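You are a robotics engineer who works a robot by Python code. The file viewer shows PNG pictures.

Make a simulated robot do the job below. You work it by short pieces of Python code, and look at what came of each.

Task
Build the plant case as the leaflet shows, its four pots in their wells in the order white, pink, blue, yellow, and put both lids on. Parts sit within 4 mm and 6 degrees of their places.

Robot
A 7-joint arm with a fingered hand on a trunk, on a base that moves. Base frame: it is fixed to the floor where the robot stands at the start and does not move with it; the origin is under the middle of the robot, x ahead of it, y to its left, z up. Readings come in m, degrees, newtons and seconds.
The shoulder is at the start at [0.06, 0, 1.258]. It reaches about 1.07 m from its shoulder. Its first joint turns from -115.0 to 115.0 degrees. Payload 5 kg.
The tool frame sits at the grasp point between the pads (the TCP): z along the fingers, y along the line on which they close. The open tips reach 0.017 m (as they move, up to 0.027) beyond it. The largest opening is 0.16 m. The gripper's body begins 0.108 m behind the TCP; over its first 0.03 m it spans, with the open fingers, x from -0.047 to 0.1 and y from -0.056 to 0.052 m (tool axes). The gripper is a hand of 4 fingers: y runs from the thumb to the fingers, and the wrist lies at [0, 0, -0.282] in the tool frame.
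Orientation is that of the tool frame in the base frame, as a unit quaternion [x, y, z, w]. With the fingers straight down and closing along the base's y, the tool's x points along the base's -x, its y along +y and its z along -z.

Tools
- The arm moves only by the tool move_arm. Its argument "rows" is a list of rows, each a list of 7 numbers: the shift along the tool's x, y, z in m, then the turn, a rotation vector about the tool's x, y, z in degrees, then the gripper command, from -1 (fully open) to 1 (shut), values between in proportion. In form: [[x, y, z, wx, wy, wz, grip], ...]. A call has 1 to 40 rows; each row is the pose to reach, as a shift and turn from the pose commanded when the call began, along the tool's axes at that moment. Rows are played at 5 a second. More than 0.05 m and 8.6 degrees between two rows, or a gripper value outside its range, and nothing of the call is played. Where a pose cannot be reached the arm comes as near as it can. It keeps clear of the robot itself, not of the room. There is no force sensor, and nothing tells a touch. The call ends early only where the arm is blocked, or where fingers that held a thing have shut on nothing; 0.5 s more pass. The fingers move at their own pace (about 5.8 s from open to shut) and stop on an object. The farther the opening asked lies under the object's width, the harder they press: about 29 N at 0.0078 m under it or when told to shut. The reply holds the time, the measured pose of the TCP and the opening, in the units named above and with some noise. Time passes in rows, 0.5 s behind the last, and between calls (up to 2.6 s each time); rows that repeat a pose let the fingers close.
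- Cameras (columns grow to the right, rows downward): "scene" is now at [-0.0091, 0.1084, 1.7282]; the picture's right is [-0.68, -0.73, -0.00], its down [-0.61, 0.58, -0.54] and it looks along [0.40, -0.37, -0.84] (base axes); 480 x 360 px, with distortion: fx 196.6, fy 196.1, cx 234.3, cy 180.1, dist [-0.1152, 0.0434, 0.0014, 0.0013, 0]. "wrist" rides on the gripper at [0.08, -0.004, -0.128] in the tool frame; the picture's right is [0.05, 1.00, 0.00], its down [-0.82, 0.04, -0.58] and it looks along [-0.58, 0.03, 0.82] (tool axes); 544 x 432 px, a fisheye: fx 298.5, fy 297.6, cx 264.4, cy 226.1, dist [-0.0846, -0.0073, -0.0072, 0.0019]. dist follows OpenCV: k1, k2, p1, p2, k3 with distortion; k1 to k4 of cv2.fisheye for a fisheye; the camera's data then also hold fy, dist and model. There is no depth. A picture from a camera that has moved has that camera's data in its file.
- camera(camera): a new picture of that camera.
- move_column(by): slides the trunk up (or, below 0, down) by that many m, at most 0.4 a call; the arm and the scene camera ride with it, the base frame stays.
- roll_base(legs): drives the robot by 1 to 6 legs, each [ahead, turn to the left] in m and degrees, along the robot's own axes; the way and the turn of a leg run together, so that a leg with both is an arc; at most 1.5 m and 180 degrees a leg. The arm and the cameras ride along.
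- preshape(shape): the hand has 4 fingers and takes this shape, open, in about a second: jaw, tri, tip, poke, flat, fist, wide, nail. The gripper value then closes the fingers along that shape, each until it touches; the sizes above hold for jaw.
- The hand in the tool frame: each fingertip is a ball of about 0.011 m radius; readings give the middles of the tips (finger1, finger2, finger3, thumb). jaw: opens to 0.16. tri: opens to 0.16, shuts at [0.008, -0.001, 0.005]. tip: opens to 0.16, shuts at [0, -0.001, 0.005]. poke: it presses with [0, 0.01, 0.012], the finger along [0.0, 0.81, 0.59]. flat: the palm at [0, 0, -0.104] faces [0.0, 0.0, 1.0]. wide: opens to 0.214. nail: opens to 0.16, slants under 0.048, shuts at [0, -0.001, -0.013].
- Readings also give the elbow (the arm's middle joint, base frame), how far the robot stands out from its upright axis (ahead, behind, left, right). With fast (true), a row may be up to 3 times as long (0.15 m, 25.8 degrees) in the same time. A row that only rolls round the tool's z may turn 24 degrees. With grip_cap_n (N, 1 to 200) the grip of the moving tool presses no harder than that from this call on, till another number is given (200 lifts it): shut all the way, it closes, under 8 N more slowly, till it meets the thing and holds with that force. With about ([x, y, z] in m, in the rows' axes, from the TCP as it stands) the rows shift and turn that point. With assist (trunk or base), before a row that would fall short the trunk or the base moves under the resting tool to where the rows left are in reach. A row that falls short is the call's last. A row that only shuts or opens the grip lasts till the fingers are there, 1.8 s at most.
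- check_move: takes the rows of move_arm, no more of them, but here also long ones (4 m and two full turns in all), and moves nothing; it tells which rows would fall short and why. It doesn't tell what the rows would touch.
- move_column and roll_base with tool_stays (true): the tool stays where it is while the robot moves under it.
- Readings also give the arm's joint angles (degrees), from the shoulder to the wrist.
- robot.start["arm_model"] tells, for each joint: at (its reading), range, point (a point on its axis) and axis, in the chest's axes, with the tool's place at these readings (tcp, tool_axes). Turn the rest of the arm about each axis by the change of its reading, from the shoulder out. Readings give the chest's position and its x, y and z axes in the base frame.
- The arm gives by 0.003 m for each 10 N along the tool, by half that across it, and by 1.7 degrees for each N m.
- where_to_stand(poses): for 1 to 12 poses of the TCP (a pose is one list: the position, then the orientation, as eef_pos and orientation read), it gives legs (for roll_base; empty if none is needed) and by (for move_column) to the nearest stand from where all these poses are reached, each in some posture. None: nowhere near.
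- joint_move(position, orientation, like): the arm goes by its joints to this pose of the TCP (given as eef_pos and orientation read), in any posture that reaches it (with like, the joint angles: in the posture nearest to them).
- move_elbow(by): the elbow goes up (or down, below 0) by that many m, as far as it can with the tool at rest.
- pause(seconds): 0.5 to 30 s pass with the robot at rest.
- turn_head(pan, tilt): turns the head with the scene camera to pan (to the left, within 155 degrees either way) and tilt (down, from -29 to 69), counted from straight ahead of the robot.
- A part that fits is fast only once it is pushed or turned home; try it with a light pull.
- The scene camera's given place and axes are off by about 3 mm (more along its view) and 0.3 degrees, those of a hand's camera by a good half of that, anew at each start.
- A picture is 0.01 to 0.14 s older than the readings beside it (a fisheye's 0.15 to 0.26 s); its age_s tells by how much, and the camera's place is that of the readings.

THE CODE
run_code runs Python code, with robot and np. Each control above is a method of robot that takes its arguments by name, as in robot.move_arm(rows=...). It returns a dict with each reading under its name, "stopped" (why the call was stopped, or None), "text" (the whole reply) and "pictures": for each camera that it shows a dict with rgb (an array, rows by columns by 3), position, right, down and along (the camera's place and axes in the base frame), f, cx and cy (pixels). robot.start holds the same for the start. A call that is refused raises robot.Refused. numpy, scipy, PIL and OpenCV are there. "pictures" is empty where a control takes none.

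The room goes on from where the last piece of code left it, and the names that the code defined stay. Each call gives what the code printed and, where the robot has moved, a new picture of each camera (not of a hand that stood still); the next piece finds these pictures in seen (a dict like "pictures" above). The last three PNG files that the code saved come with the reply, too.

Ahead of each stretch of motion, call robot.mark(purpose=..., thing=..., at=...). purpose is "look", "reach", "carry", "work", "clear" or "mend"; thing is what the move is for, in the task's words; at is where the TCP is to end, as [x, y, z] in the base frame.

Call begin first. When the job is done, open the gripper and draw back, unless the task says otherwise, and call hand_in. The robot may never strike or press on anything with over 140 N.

Request:
begin()

```text
The code runs in /workdir/runs/start0.
t: 0.0
eef_pos: [-0.0119, -0.6036, 1.0774]
orientation: [0.0, 1.0, 0.001, 0.001]
finger_gap: 0.1599
shape: jaw
fingertips: [[0.0301, 0.0891, 0.0071], [-0.0006, 0.0899, 0.007], [-0.0307, 0.0899, 0.0069], [0.0005, -0.0925, 0.0039]]
joint angles: [86.0, 37.0, -15.5, 87.9, -7.0, 66.3, 147.3]
elbow: [0.071, -0.2642, 1.5422]
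trunk travel left (down, up): [-0.867, 0.123]
robot x, y, heading: [0.0006, -0.0003, -0.2]
stands out: [0.302, 0.302, 0.345, 0.712]
chest position: [0.0003, -0.0008, 1.2585]
chest axes: [[1.0, 0.0, 0.0], [0.0, 1.0, 0.0002], [0.0, -0.0002, 1.0]]
head pan, tilt: [-43.2, 57.1]
at 0 s; pictures: scene, wrist
```

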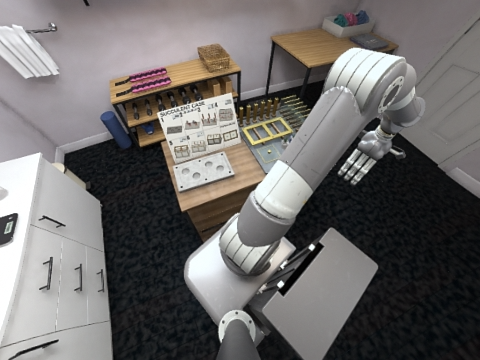

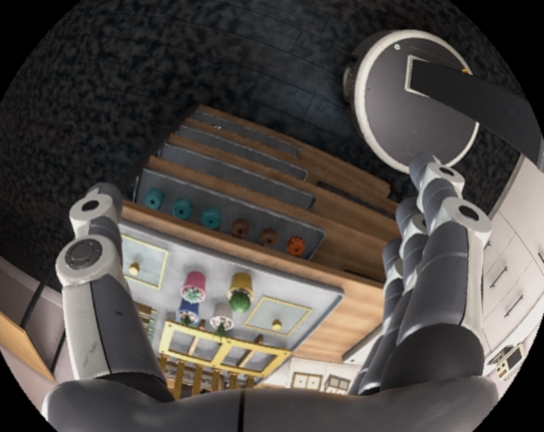

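```python
from PIL import Image
import cv2, os
print(os.getcwd())
print({k:v for k,v in robot.start.items() if k not in ('pictures',)})
def save(p,name,box=None,s=2):
    im=Image.fromarray(np.asarray(p['rgb'] if isinstance(p,dict) else p).astype(np.uint8))
    if box: im=im.crop(box)
    im=im.resize((int(im.width*s),int(im.height*s)),Image.LANCZOS)
    im.save(name)
P=robot.start['pictures']
for k in P: print(k,{a:b for a,b in P[k].items() if a!='rgb'})
save(P['scene'],'a.png',(140,70,330,220),6)
save(P['wrist'],'b.png',None,2.5)
```

```text
/workdir/runs/start0
{'stopped': None, 'text': 't: 0.0\neef_pos: [-0.0119, -0.6036, 1.0774]\norientation: [0.0, 1.0, 0.001, 0.001]\nfinger_gap: 0.1599\nshape: jaw\nfingertips: [[0.0301, 0.0891, 0.0071], [-0.0006, 0.0899, 0.007], [-0.0307, 0.0899, 0.0069], [0.0005, -0.0925, 0.0039]]\njoint angles: [86.0, 37.0, -15.5, 87.9, -7.0, 66.3, 147.3]\nelbow: [0.071, -0.2642, 1.5422]\ntrunk travel left (down, up): [-0.867, 0.123]\nrobot x, y, heading: [0.0006, -0.0003, -0.2]\nstands out: [0.302, 0.302, 0.345, 0.712]\nchest position: [0.0003, -0.0008, 1.2585]\nchest axes: [[1.0, 0.0, 0.0], [0.0, 1.0, 0.0002], [0.0, -0.0002, 1.0]]\nhead pan, tilt: [-43.2, 57.1]', 't': 0.0, 'eef_pos': [-0.0119, -0.6036, 1.0774], 'orientation': [0.0, 1.0, 0.001, 0.001], 'finger_gap': 0.1599, 'shape': 'jaw', 'fingertips': [[0.0301, 0.0891, 0.0071], [-0.0006, 0.0899, 0.007], [-0.0307, 0.0899, 0.0069], [0.0005, -0.0925, 0.0039]], 'joint angles': [86.0, 37.0, -15.5, 87.9, -7.0, 66.3, 147.3], 'elbow': [0.071, -0.2642, 1.5422], 'trunk travel left (down, up)': [-0.867, 0.123], 'robot x, y, heading': [0.0006, -0.0003, -0.2], 'stands out': [0.302, 0.302, 0.345, 0.712], 'chest position': [0.0003, -0.0008, 1.2585], 'chest axes': [[1.0, 0.0, 0.0], [0.0, 1.0, 0.0002], [0.0,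 -0.0002, 1.0]], 'head pan, tilt': [-43.2, 57.1], 'arm_model': {'at': [85.98, 37.02, -15.46, 87.94, -7.01, 66.31, 147.29], 'range': [[-112.0, 112.0], [-18.0, 155.0], [-147.0, 147.0], [2.0, 147.0], [-164.0, 164.0], [-164.0, 164.0], [-172.0, 172.0]], 'point': [[0.06, 0.0002, -0.0999], [0.06, 0.0002, 0.0001], [0.0649, -0.0695, 0.0927], [0.068, -0.2632, 0.2861], [0.0434, -0.3874, 0.2491], [-0.0128, -0.6032, 0.1018], [-0.0128, -0.6033, 0.0318]], 'axis': [[0.0, -0.0002, -1.0], [0.9975, 0.07, 0.0], [0.0422, -0.6005, 0.7985], [0.9763, -0.1449, -0.1605], [-0.2104, -0.8075, -0.5511], [0.7286, -0.468, -0.5001], [-0.0001, -0.0003, -1.0]], 'slides': [False, False, False, False, False, False, False], 'tcp': [-0.0128, -0.6033, -0.1799], 'tool_axes': [[-1.0, -0.0001, 0.0001], [-0.0001, 1.0, -0.0003], [-0.0001, -0.0003, -1.0]]}}
scene {'position': array([-0.0091,  0.1084,  1.7282]), 'right': array([-6.849e-01, -7.286e-01, -1.000e-04]), 'down': array([-0.6116,  0.5751, -0.5433]), 'along': array([ 0.3959, -0.3721, -0.8395]), 'f': 196.6, 'cx': 234.3, 'cy': 180.1, 'fy': 196.1, 'dist': array([-0.1152,  0.0434,  0.0014,  0.0013,  0.    ]), 'model': 'radial', 'age_s': 0.026}
wrist {'position': array([-0.0937, -0.6082,  1.2064]), 'right': array([-5.340e-02,  9.986e-01,  8.000e-04]), 'down': array([0.8154, 0.0433, 0.5773]), 'along': array([ 0.5764,  0.0316, -0.8165]), 'f': 298.5, 'cx': 264.4, 'cy': 226.1, 'fy': 297.6, 'dist': array([-0.0846, -0.0073, -0.0072,  0.0019]), 'model': 'fisheye', 'age_s': 0.203}
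at 0 s; pictures: a.png, b.png
```

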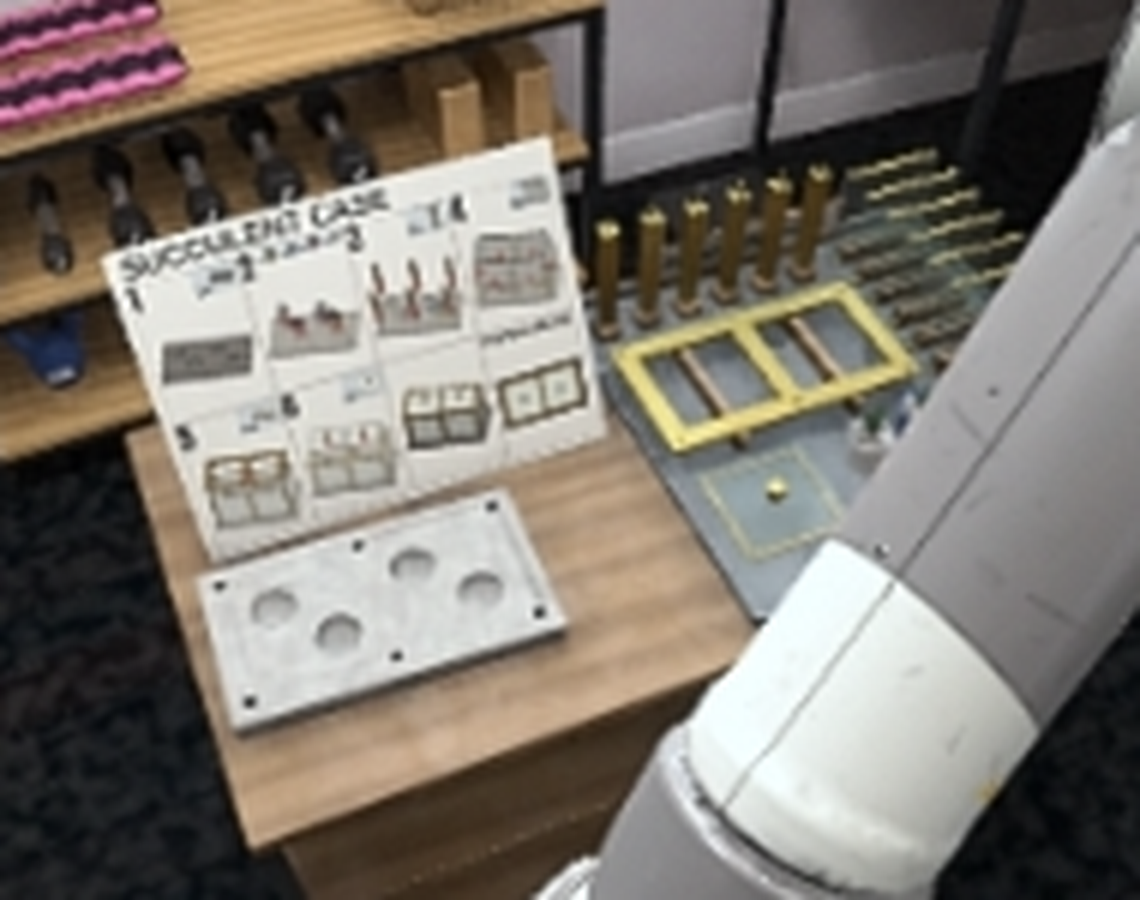

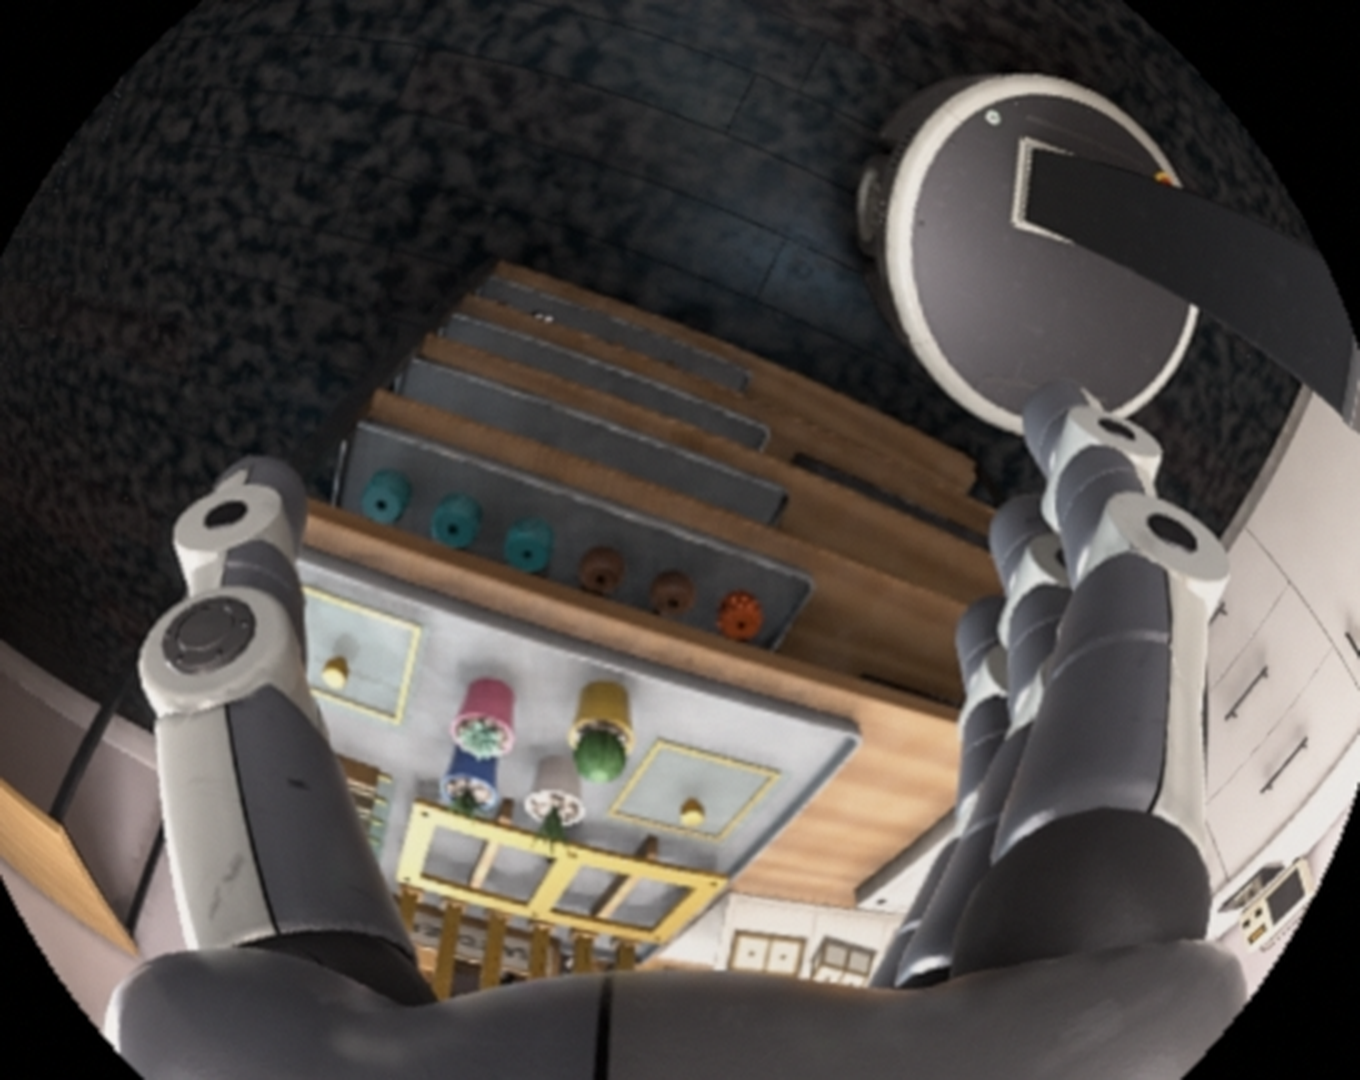

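```python
from scipy.spatial.transform import Rotation as Rot
def Kof(p): return np.array([[p['f'],0,p['cx']],[0,p.get('fy',p['f']),p['cy']],[0,0,1.]])
def Rof(p):
    R=np.stack([p['right'],p['down'],p['along']],1).astype(float)
    u,s,vt=np.linalg.svd(R); return u@vt
def rays(p,uv):
    uv=np.asarray(uv,float).reshape(-1,1,2)
    if p['model']=='fisheye':
        n=cv2.fisheye.undistortPoints(uv,Kof(p),np.asarray(p['dist'],float)[:4]).reshape(-1,2)
    else:
        n=cv2.undistortPointsIter(uv,Kof(p),np.asarray(p['dist'],float),None,None,(3,50,1e-8)).reshape(-1,2)
    d=np.c_[n,np.ones(len(n))]@Rof(p).T
    return d/np.linalg.norm(d,axis=1,keepdims=True)
def proj(p,X):
    X=np.asarray(X,float).reshape(-1,3)
    c=(X-p['position'])@Rof(p)
    if p['model']=='fisheye':
        r=np.hypot(c[:,0],c[:,1]); th=np.arctan2(r,c[:,2]); k=p['dist']
        td=th*(1+k[0]*th**2+k[1]*th**4+k[2]*th**6+k[3]*th**8)
        s=td/np.maximum(r,1e-12)
        out=np.c_[p['f']*c[:,0]*s+p['cx'],p['fy']*c[:,1]*s+p['cy']]
        out[th>1.35]=-1000
        return out
    x=c[:,0]/c[:,2]; y=c[:,1]/c[:,2]; k1,k2,p1,p2,k3=p['dist']; r2=x*x+y*y
    f=1+k1*r2+k2*r2**2+k3*r2**3
    xd=x*f+2*p1*x*y+p2*(r2+2*x*x); yd=y*f+p1*(r2+2*y*y)+2*p2*x*y
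    return np.c_[p['f']*xd+p['cx'],p['fy']*yd+p['cy']]
def onz(p,uv,z):
    d=rays(p,uv); t=(z-p['position'][2])/d[:,2]
    return p['position']+d*t[:,None]
def tri(obs):
    A=np.zeros((3,3)); b=np.zeros(3); L=[]
    for p,uv in obs:
        d=rays(p,uv)[0]; M=np.eye(3)-np.outer(d,d); A+=M; b+=M@p['position']; L.append((M,p['position']))
    X=np.linalg.solve(A,b)
    return X,[round(float(np.linalg.norm(M@(X-o))),4) for M,o in L]
np.set_printoptions(precision=4,suppress=True,linewidth=150)
S0,W0=P['scene'],P['wrist']
def sa(x,y): return (140+(x+.5)/6-.5,70+(y+.5)/6-.5)
def wb(x,y): return ((x+.5)/2.5-.5,(y+.5)/2.5-.5)
print('knob',tri([(S0,sa(777,488)),(W0,wb(693,812))]))
print('lidcorner',tri([(S0,sa(750,557)),(W0,wb(780,772))]))
print('traycorner',tri([(S0,sa(757,622)),(W0,wb(858,730))]))
print('framecorner',tri([(S0,sa(675,452)),(W0,wb(728,878))]))
print('basecorner',tri([(S0,sa(567,625)),(W0,wb(860,903))]))
for z in (0.7,0.75):
  print(onz(S0,[sa(250,850),sa(127,432),sa(740,665),sa(197,577),sa(505,487),sa(567,625),sa(237,727)],z))
```

```text
knob (array([ 0.4051, -0.56  ,  0.8559]), [0.0077, 0.0077])
lidcorner (array([ 0.3744, -0.4909,  0.8361]), [0.0072, 0.0072])
traycorner (array([ 0.3185, -0.4383,  0.8391]), [0.0062, 0.0062])
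framecorner (array([ 0.5042, -0.5185,  0.8615]), [0.0063, 0.0063])
basecorner (array([ 0.4778, -0.355 ,  0.857 ]), [0.0557, 0.0557])
[[ 0.5288  0.0187  0.7   ]
 [ 1.0904 -0.1858  0.7   ]
 [ 0.3519 -0.4757  0.7   ]
 [ 0.8399 -0.1262  0.7   ]
 [ 0.7027 -0.4603  0.7   ]
 [ 0.5119 -0.3794  0.7   ]
 [ 0.6495 -0.0499  0.7   ]]
[[ 0.5026  0.0231  0.75  ]
 [ 1.0369 -0.1714  0.75  ]
 [ 0.3343 -0.4473  0.75  ]
 [ 0.7986 -0.1148  0.75  ]
 [ 0.6681 -0.4327  0.75  ]
 [ 0.4866 -0.3556  0.75  ]
 [ 0.6175 -0.0422  0.75  ]]
at 0 s; pictures: none, as the robot has not moved
```

```python
def ortho(p,z,x0,x1,y0,y1,res=0.001,grid=0.1,name=None,T=None):
    # picture: up = +x, left = +y
    xs=np.arange(x1,x0,-res); ys=np.arange(y1,y0,-res)
    X,Y=np.meshgrid(xs,ys,indexing='ij')
    pts=np.c_[X.ravel(),Y.ravel(),np.full(X.size,z)]
    if T is not None: pts=T(pts)
    uv=proj(p,pts).reshape(X.shape+(2,)).astype(np.float32)
    im=cv2.remap(np.asarray(p['rgb']).astype(np.uint8),uv[...,0],uv[...,1],cv2.INTER_CUBIC)
    im=np.ascontiguousarray(im)
    if grid:
        ov=im.copy()
        for x in np.arange(np.ceil(x0/grid)*grid,x1,grid):
            r=int(round((x1-x)/res)); cv2.line(ov,(0,r),(im.shape[1],r),(0,255,255),1); cv2.putText(im,'%.2f'%x,(2,r-2),0,0.4,(255,0,0),1);cv2.putText(ov,'%.2f'%x,(2,r-2),0,0.4,(255,0,0),1)
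        for y in np.arange(np.ceil(y0/grid)*grid,y1,grid):
            c=int(round((y1-y)/res)); cv2.line(ov,(c,0),(c,im.shape[0]),(0,255,255),1); cv2.putText(im,'%.2f'%y,(c+2,12),0,0.4,(255,0,0),1);cv2.putText(ov,'%.2f'%y,(c+2,12),0,0.4,(255,0,0),1)
        im=cv2.addWeighted(im,0.7,ov,0.3,0)
    if name: Image.fromarray(im).save(name)
    return im
def snap(cam,n=6):
    ps=[robot.camera(camera=cam)['pictures'][cam] for i in range(n)]
    p=dict(ps[-1]); p['rgb']=np.mean([np.asarray(q['rgb'],float) for q in ps],0).round().astype(np.uint8)
    for k in ('position','right','down','along'): p[k]=np.mean([q[k] for q in ps],0)
    return p
r=robot.camera(camera='scene'); print(r['text'])
S1=snap('scene'); W1=snap('wrist')
print(S1['position'],W1['position'])
ortho(S1,0.83,0,1.1,-1.2,0.2,0.0012,name='a.png')
ortho(W1,0.83,0,1.1,-1.2,0.2,0.0012,name='b.png')
save(S1,'c.png',(150,85,250,170),11)
```

```text
taken
[-0.0091  0.1084  1.7282] [-0.0937 -0.6082  1.2064]
at 0 s; pictures: a.png, b.png, c.png
```

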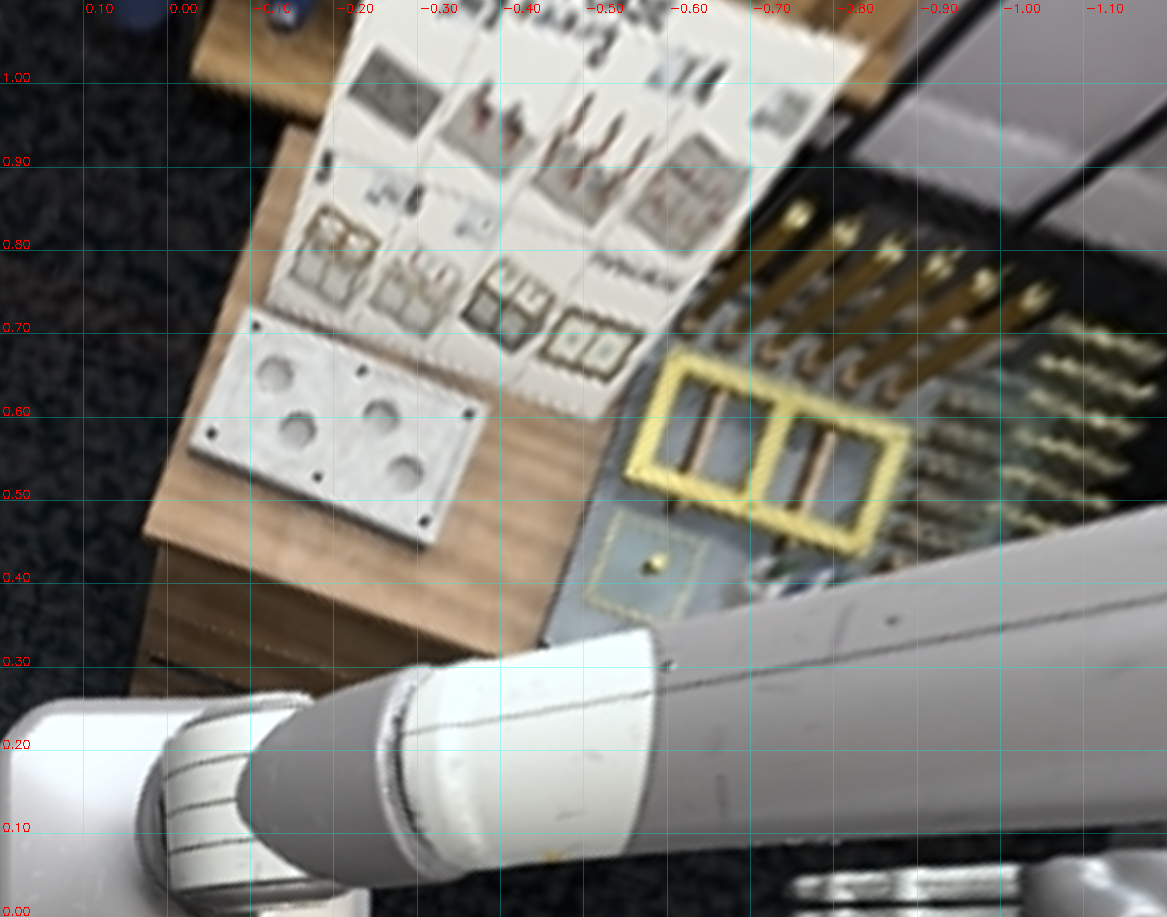

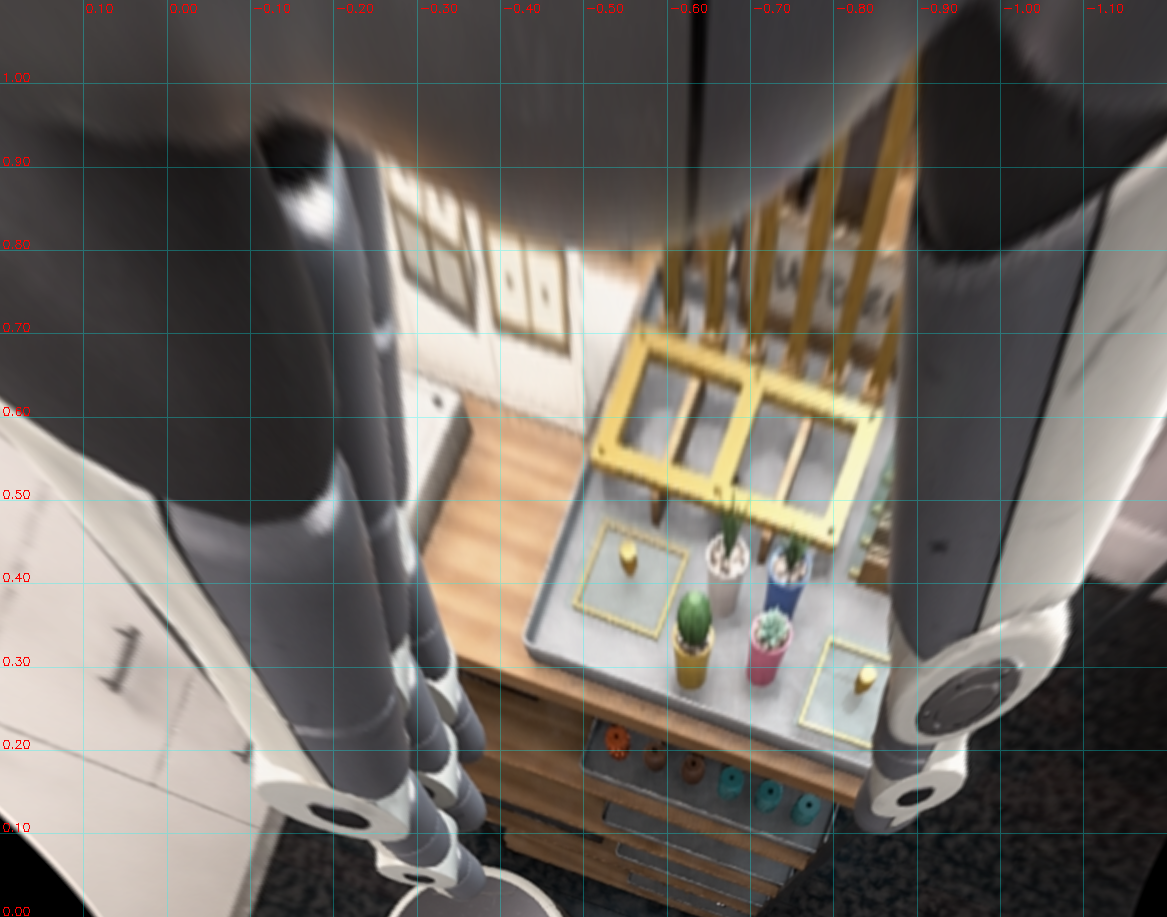

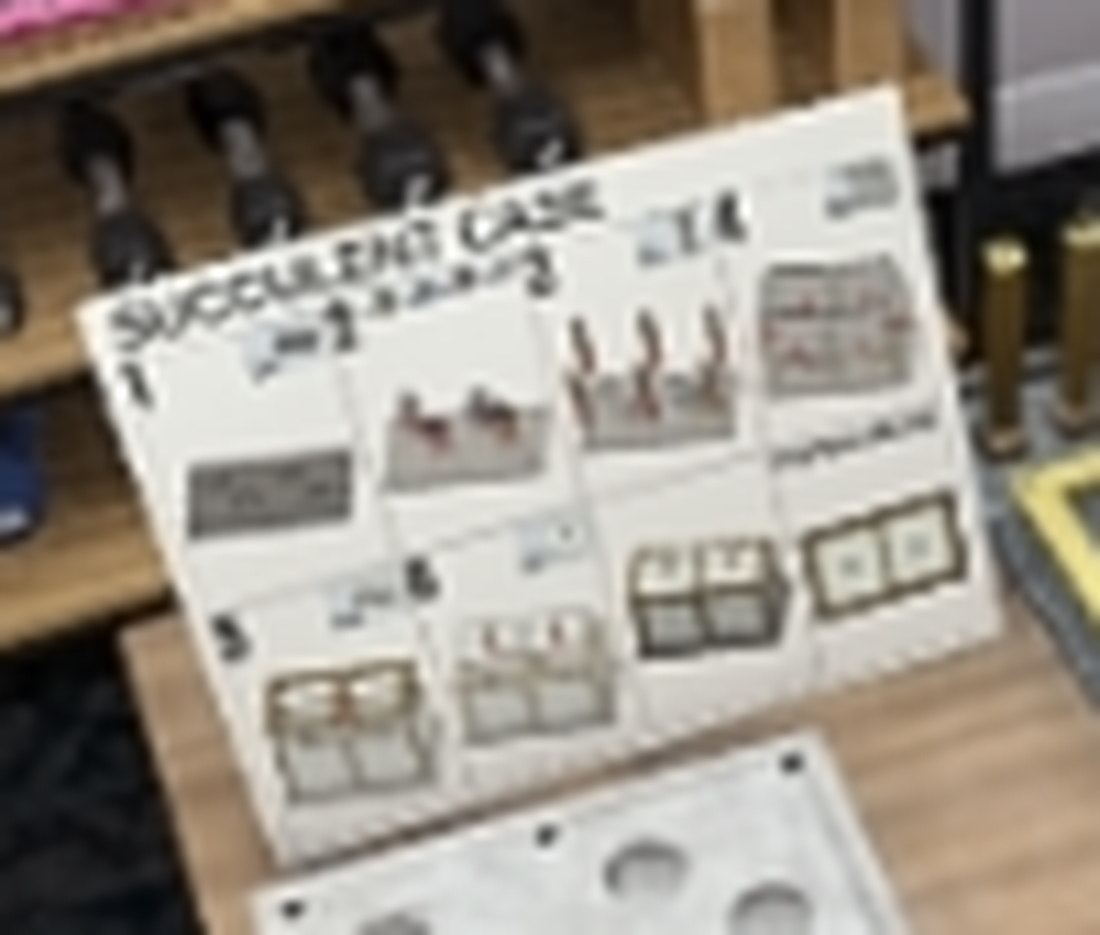

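```python
TH=np.radians(-19.7)
def setTH(t):
    global TH,RT
    TH=t; RT=Rot.from_euler('z',TH).as_matrix()
setTH(TH)
def T2B(p): return np.asarray(p,float)@RT.T
def B2T(p): return np.asarray(p,float)@RT
print('cab foot',B2T(onz(W1,[wb(497,262),wb(975,465)],0.0)),B2T(onz(W1,[wb(497,262),wb(975,465)],0.08)))
print('edge',B2T(onz(W1,[wb(305,518),wb(955,722)],0.83)))
ortho(S1,0.84,0.3,1.15,-1.05,0.3,0.0012,name='a.png',T=T2B)
ortho(S1,0.96,0.3,1.15,-1.05,0.3,0.0012,name='b.png',T=T2B)
ortho(S1,0.0,-1.2,1.5,-1.8,1.2,0.003,grid=0.25,name='c.png')
```

```text
cab foot [[ 0.438  -0.7643  0.    ]
 [ 0.4419  0.1984  0.    ]] [[ 0.4167 -0.7537  0.08  ]
 [ 0.4203  0.1452  0.08  ]]
edge [[ 0.4167 -0.7311  0.83  ]
 [ 0.4132 -0.2228  0.83  ]]
at 0 s; pictures: a.png, b.png, c.png
```

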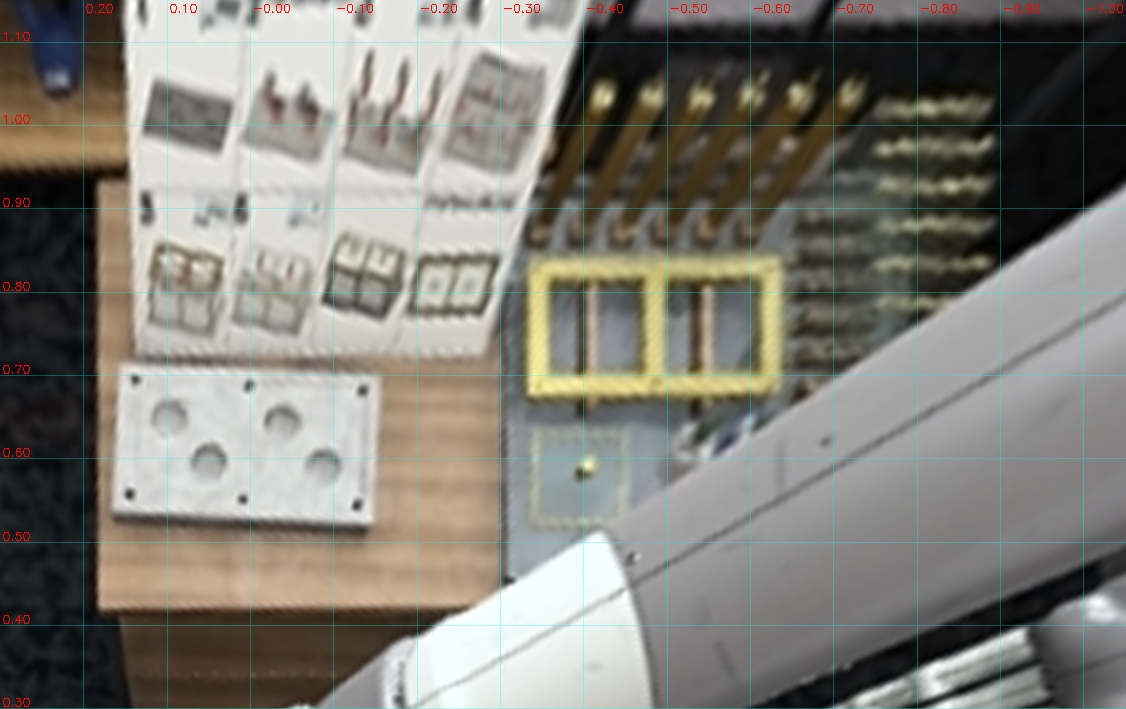

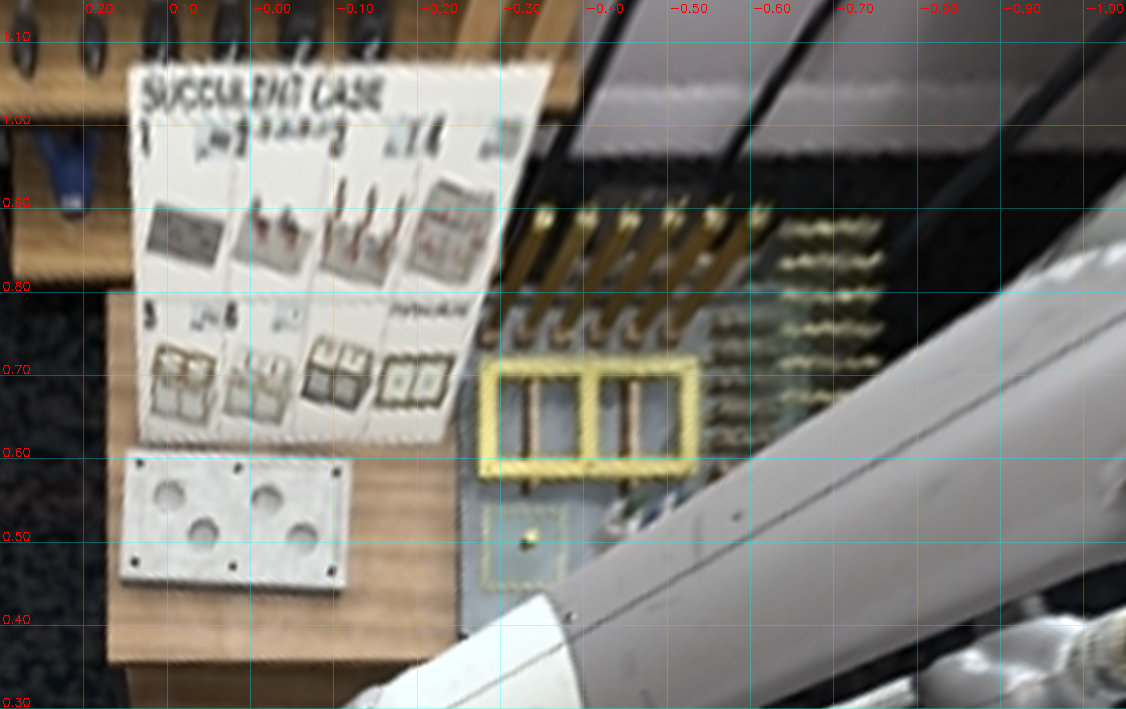

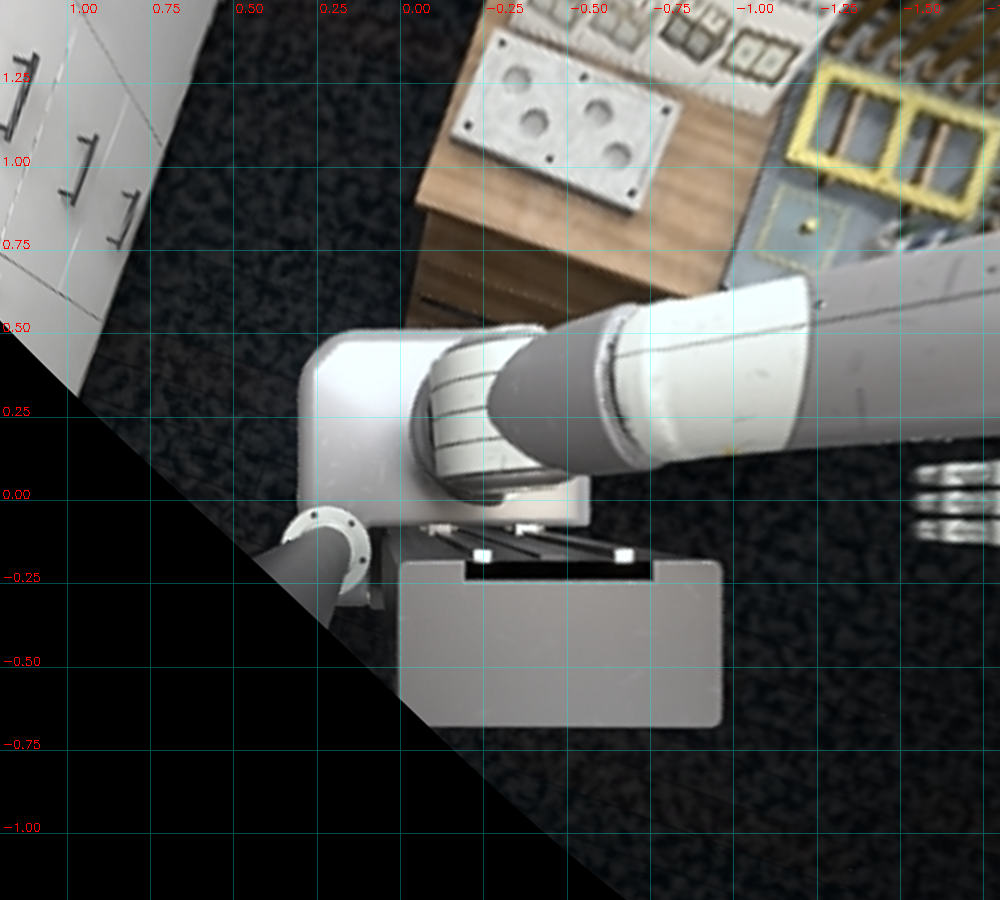

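```python
from scipy.spatial.transform import Slerp
AM=robot.start['arm_model']
Rch=np.array(robot.start['chest axes']).T
R0=Rot.from_matrix(Rch@np.array(AM['tool_axes']).T)
RCT=R0.as_matrix().T@Rof(W1)   # camera axes in tool
PCT=np.array([0.0805,-0.004,-0.128])
def tool_from_cam(p):
    R=Rof(p)@RCT.T
    return p['position']-R@PCT, Rot.from_matrix(R)
CMD={'p':np.array([-0.0128,-0.6038,1.0784]),'R':Rot.from_quat([0,1,0,0]),'g':-1.0}
LOG=[]
def gw(w): return float(np.clip(1-2*w/0.16,-1,1))
def ori(yaw=0,pitch=0,roll=0):
    # yaw about z from the table axes; pitch: fingers lean away from camera side; roll about tool x
    return Rot.from_euler('z',TH+np.radians(yaw))*Rot.from_quat([0,1,0,0])*Rot.from_euler('y',-pitch,degrees=True)*Rot.from_euler('x',roll,degrees=True)
def plan(wps,v=0.04,w=7.5,blend=0.04,acc=2.5,dec=3.0,start=None):
    # wps: list of (pos_base, Rot or None, grip or None [, v])
    st=start or CMD
    Ps=[st['p']];Rs=[st['R']];Gs=[st['g']];Vs=[]
    for wp in wps:
        Ps.append(np.asarray(wp[0],float)); Rs.append(wp[1] if len(wp)>1 and wp[1] is not None else Rs[-1]); Gs.append(wp[2] if len(wp)>2 and wp[2] is not None else Gs[-1]); Vs.append(wp[3] if len(wp)>3 else v)
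    n=len(Ps)-1; Ps=np.array(Ps); sl=Slerp(np.arange(n+1),Rot.concatenate(Rs))
    t=np.linspace(0,n,n*200+1)
    lin=lambda tt: np.stack([np.interp(tt,np.arange(n+1),Ps[:,k]) for k in range(3)],-1)
    X=lin(t); L=np.linalg.norm(np.diff(Ps,axis=0),axis=1)
    for i in range(1,n):
        b=blend[i-1] if hasattr(blend,'__len__') else blend
        b=min(b,0.49*L[i-1],0.49*L[i])
        if b<1e-4: continue
        t0=i-b/L[i-1]; t1=i+b/L[i]; m=(t>=t0)&(t<=t1)
        s=np.interp(t[m],[t0,i,t1],[0,.5,1])[:,None]
        X[m]=(1-s)**2*lin(t0)+2*s*(1-s)*Ps[i]+s**2*lin(t1)
    RR=sl(t); dA=np.degrees((RR[:-1].inv()*RR[1:]).magnitude()); dX=np.linalg.norm(np.diff(X,axis=0),axis=1)
    vv=np.array(Vs)[np.minimum(((t[:-1]+t[1:])/2).astype(int),n-1)]
    G=np.interp(t,np.arange(n+1),Gs)
    ds=np.maximum(np.maximum(dX/vv,dA/w),1e-7); S=np.r_[0,np.cumsum(ds)]
    N=max(1,int(np.ceil(S[-1])))
    while True:
        k=np.arange(N); sp=np.minimum(1,np.minimum((k+1)/acc,(N-k)/dec))
        if sp.sum()>=S[-1]: break
        N+=1
    ss=np.cumsum(sp)/sp.sum()*S[-1]; tt=np.clip(np.interp(ss,S,t),0,n); tt[-1]=n
    return [(np.array([np.interp(a,t,X[:,k]) for k in range(3)]),sl(a),float(np.interp(a,t,G))) for a in tt]
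def torows(path,st=None):
    st=st or CMD; Ri=st['R'].inv()
    return [[float(a) for a in np.r_[Ri.apply(p-st['p']),(Ri*R).as_rotvec(degrees=True),g]] for p,R,g in path]
def report(r):
    s='t %.1f stopped %s | eef T %s gap %.4f | q %s'%(r['t'],r['stopped'],B2T(r['eef_pos']),r['finger_gap'],r['joint angles'])
    if 'wrist' in r['pictures']:
        p,R=tool_from_cam(r['pictures']['wrist'])
        s+='\n   cam-tool minus cmd (T, mm) %s rot %s ; eef minus cmd %s; trunk %s'%(B2T(p-CMD['p'])*1000,B2T((R*CMD['R'].inv()).as_rotvec(degrees=True)),B2T(np.array(r['eef_pos'])-CMD['p'])*1000,r['chest position'][2])
    print(s)
def play(path,quiet=False,**kw):
    global LAST
    for i in range(0,len(path),40):
        seg=path[i:i+40]
        r=robot.move_arm(rows=torows(seg),**kw); LOG.append(r); LAST=r
        CMD['p'],CMD['R'],CMD['g']=seg[-1]
        if r['stopped']:
            print(r['text']); report(r); raise RuntimeError('stopped: '+str(r['stopped']))
    if not quiet: report(r)
    return r
def check(path):
    idx=np.unique(np.linspace(0,len(path)-1,min(40,len(path))).round().astype(int))
    return robot.check_move(rows=torows([path[i] for i in idx]))['text']
def mark(purpose,thing,at): robot.mark(purpose=purpose,thing=thing,at=[float(a) for a in at])
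tg=T2B([0.54,-0.07,1.07])
path=plan([(T2B([0.46,-0.38,1.08]),ori(0,10)),(tg,ori(0,20))],blend=0.15,v=0.045)
print(len(path),check(path))
```

```text
16 every row is in reach
fingertips at the last pose, as now bent (base frame): [[0.491, -0.154, 1.053], [0.517, -0.164, 1.063], [0.544, -0.173, 1.073], [0.455, -0.335, 1.066]]
at 0 s; pictures: scene, wrist
```

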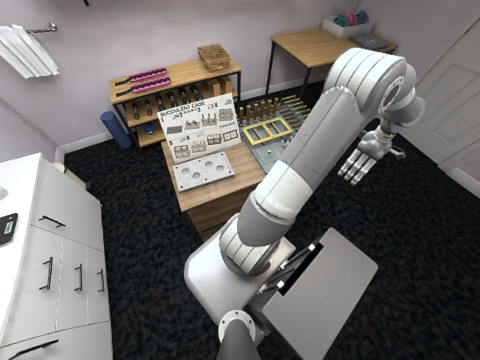

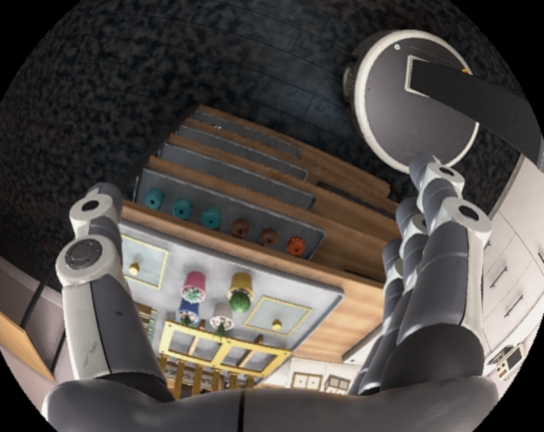

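```python
mark('look','leaflet',tg)
r=play(path); print(r['text'])
W2=snap('wrist'); S2=snap('scene')
Image.fromarray(W2['rgb']).rotate(180).resize((544*3,432*3),Image.LANCZOS).save('a.png')
ortho(S2,0.84,0.3,1.15,-1.05,0.3,0.0012,name='b.png',T=T2B)
```

```text
t 3.7 stopped None | eef T [ 0.5387 -0.0703  1.0678] gap 0.1599 | q [-34.5, 54.5, -85.4, 129.6, 66.0, 69.4, 172.6]
t: 3.7
eef_pos: [0.4835, -0.2478, 1.0678]
orientation: [0.169, 0.97, -0.031, 0.172]
finger_gap: 0.1599
shape: jaw
fingertips: [[0.0298, 0.0901, 0.0067], [0.0005, 0.0898, 0.0058], [-0.0304, 0.0897, 0.0063], [0.0005, -0.0925, 0.0039]]
joint angles: [-34.5, 54.5, -85.4, 129.6, 66.0, 69.4, 172.6]
elbow: [0.3441, 0.1483, 1.4824]
joints allow a turn about the tool's z of: [0.0, -360.0]
trunk travel left (down, up): [-0.867, 0.123]
robot x, y, heading: [0.0006, -0.0003, -0.2]
stands out: [0.559, 0.302, 0.345, 0.356]
chest position: [0.0002, 0.0004, 1.2593]
chest axes: [[1.0, -0.0001, 0.0], [0.0001, 1.0, -0.0001], [0.0, 0.0001, 1.0]]
head pan, tilt: [-43.2, 57.1]
at 4 s; pictures: scene, wrist, a.png, b.png
```

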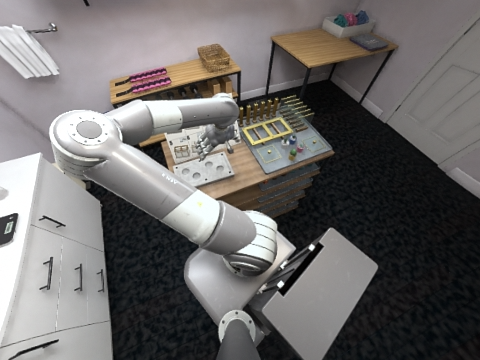

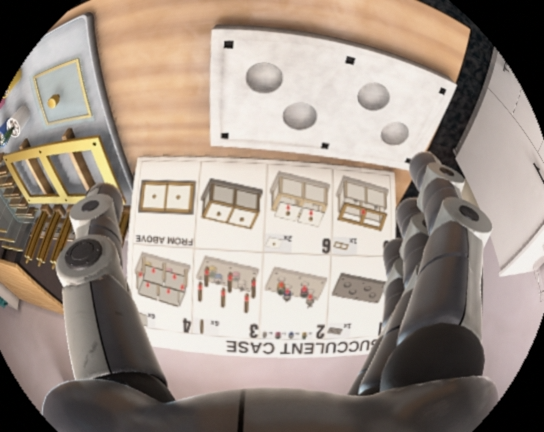

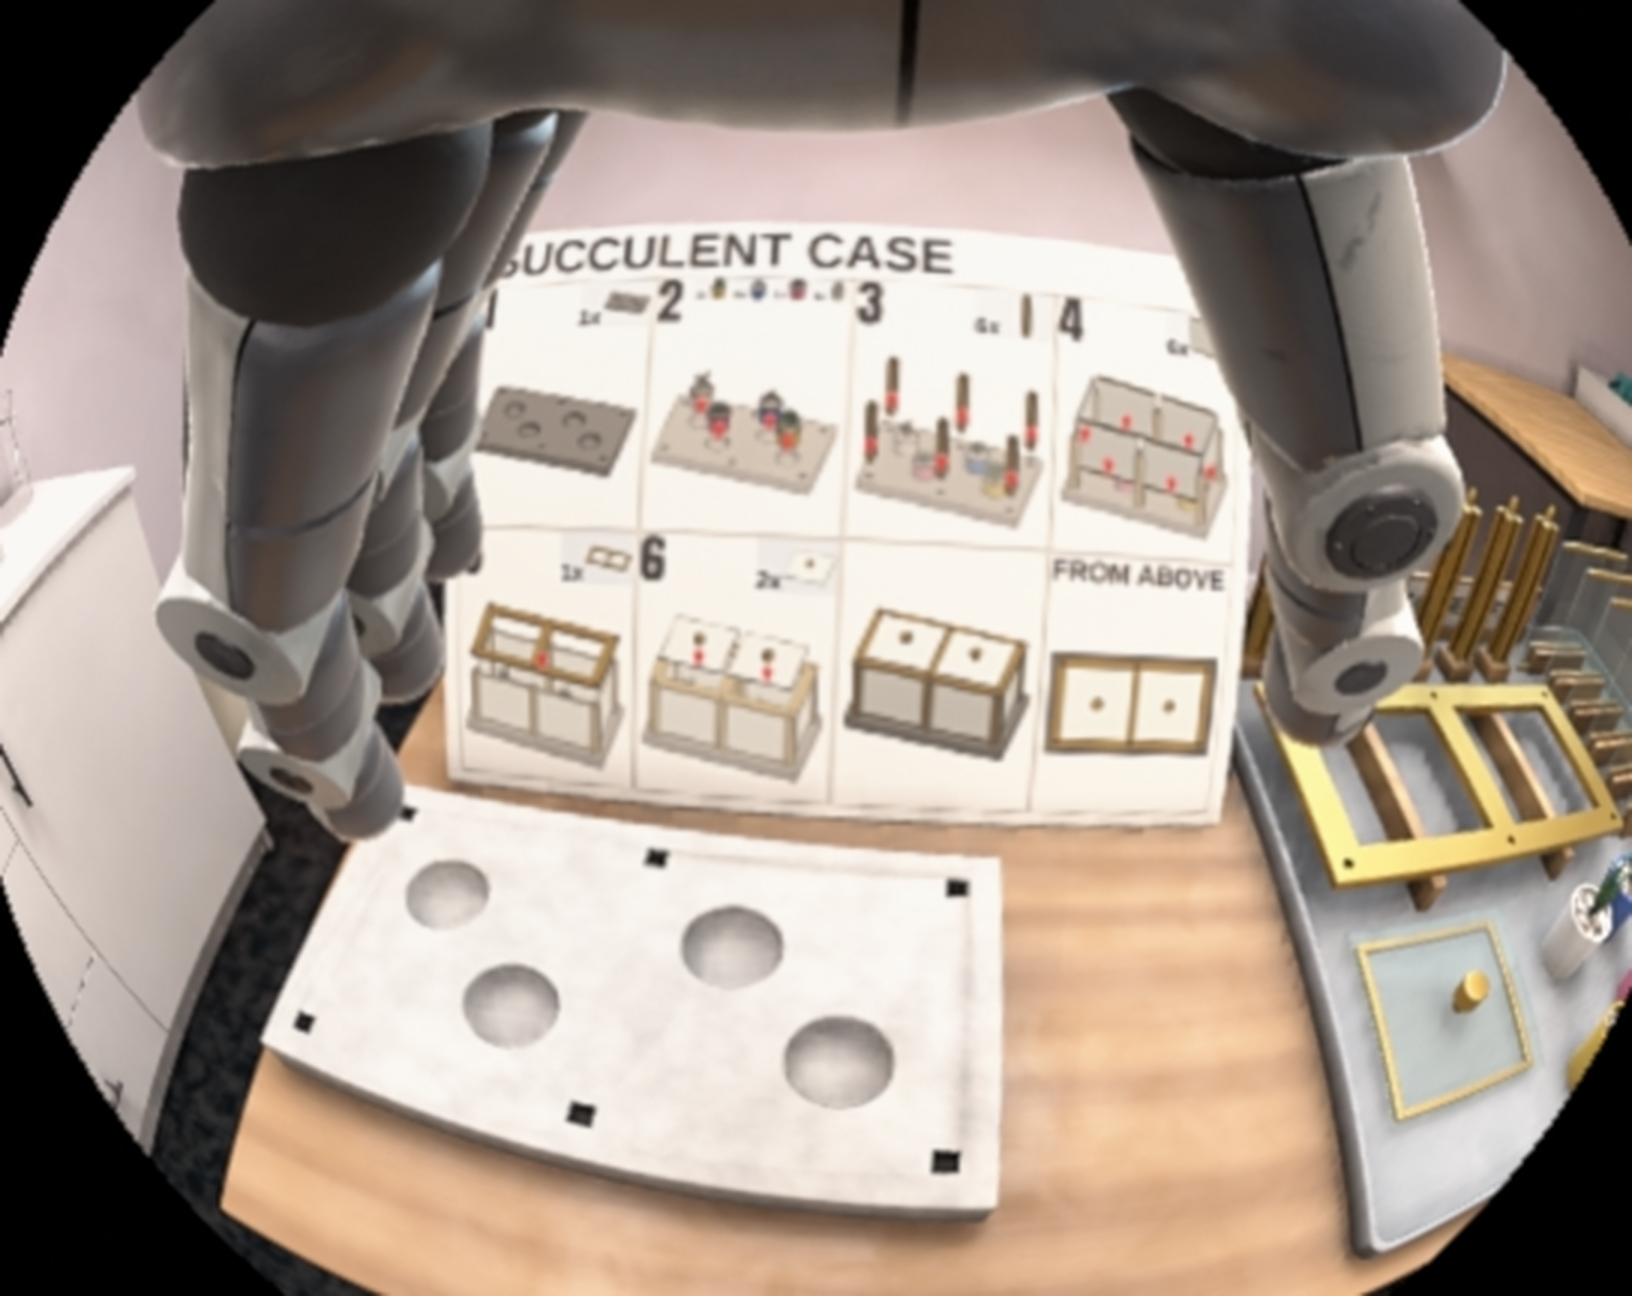

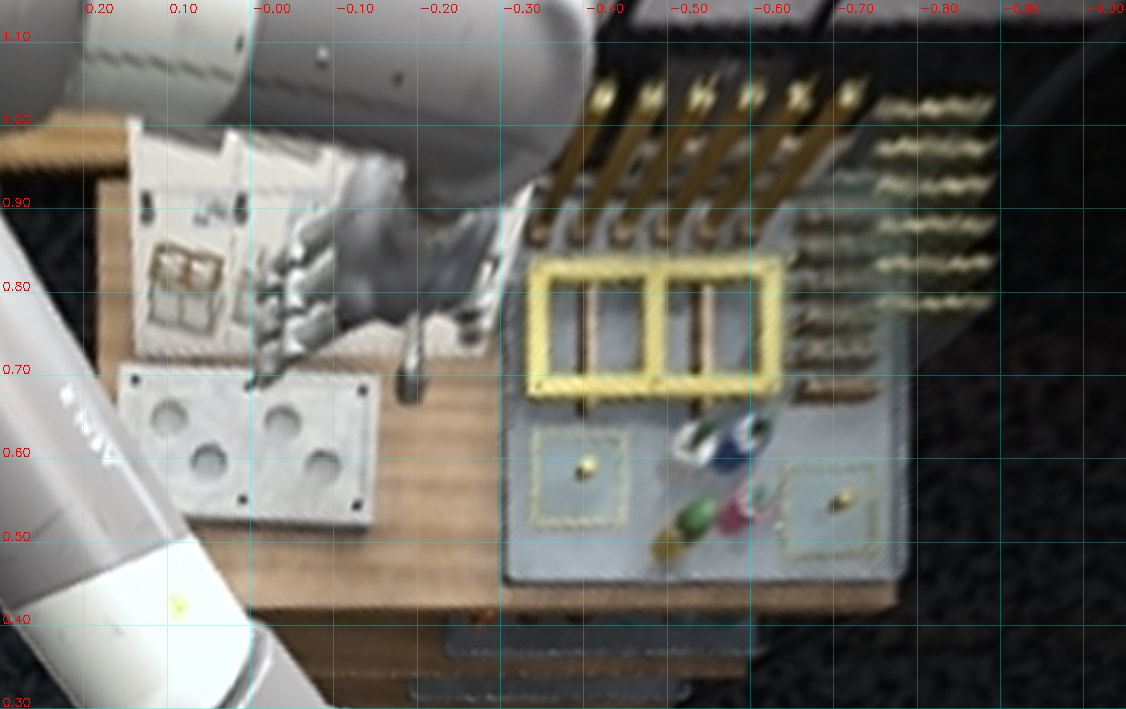

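```python
def view(p,target,fov=30,size=900,up=(0,0,1),name=None,aspect=1.0,gain=None):
    # virtual pinhole aimed at target (base frame)
    a=np.asarray(target,float)-p['position']; a/=np.linalg.norm(a)
    rt=np.cross(a,up); rt/=np.linalg.norm(rt); dn=np.cross(a,rt)
    Wd=int(size*aspect); f=size/2/np.tan(np.radians(fov/2))
    X,Y=np.meshgrid((np.arange(Wd)-Wd/2)/f,(np.arange(size)-size/2)/f)
    D=a+X[...,None]*rt+Y[...,None]*dn
    uv=proj(p,p['position']+D.reshape(-1,3)).reshape(size,Wd,2).astype(np.float32)
    im=cv2.remap(np.asarray(p['rgb']).astype(np.uint8),uv[...,0],uv[...,1],cv2.INTER_LANCZOS4)
    if gain: im=(255*(im/255.)**gain).astype(np.uint8)
    q=dict(rgb=im,position=p['position'],right=rt,down=dn,along=a,f=f,fy=f,cx=Wd/2,cy=size/2,dist=np.zeros(5),model='radial',src=p)
    if name: Image.fromarray(im).save(name)
    return q
view(W2,T2B([0.83,-0.075,1.01]),fov=24,size=800,aspect=2.2,name='a.png',gain=1.4)
im=ortho(W2,0.85,0.50,0.73,-0.18,0.19,0.00025,grid=0.05,T=T2B)
Image.fromarray((np.clip((im/255.-0.6)/0.4,0,1)**1.5*255).astype(np.uint8)).save('b.png')
view(W2,T2B([0.85,-0.58,0.9]),fov=24,size=900,aspect=1.3,name='c.png',gain=0.8)
p_,R_=tool_from_cam(W2); print(B2T(p_-CMD['p'])*1000,(R_*CMD['R'].inv()).as_rotvec(degrees=True)); print(r['pictures'].keys())
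for i in range(3): print(robot.camera(camera='wrist')['pictures']['wrist']['position'])
print({k:v for k,v in robot.camera(camera='wrist').items() if k!='pictures'})
```

```text
[-1.8451 -2.7299 -2.0251] [-0.2482 -0.0319 -0.146 ]
dict_keys([])
[ 0.3684 -0.2127  1.1605]
[ 0.3684 -0.2127  1.1605]
[ 0.3684 -0.2127  1.1605]
{'stopped': None, 'text': 'taken', 'taken': ''}
at 4 s; pictures: a.png, b.png, c.png
```

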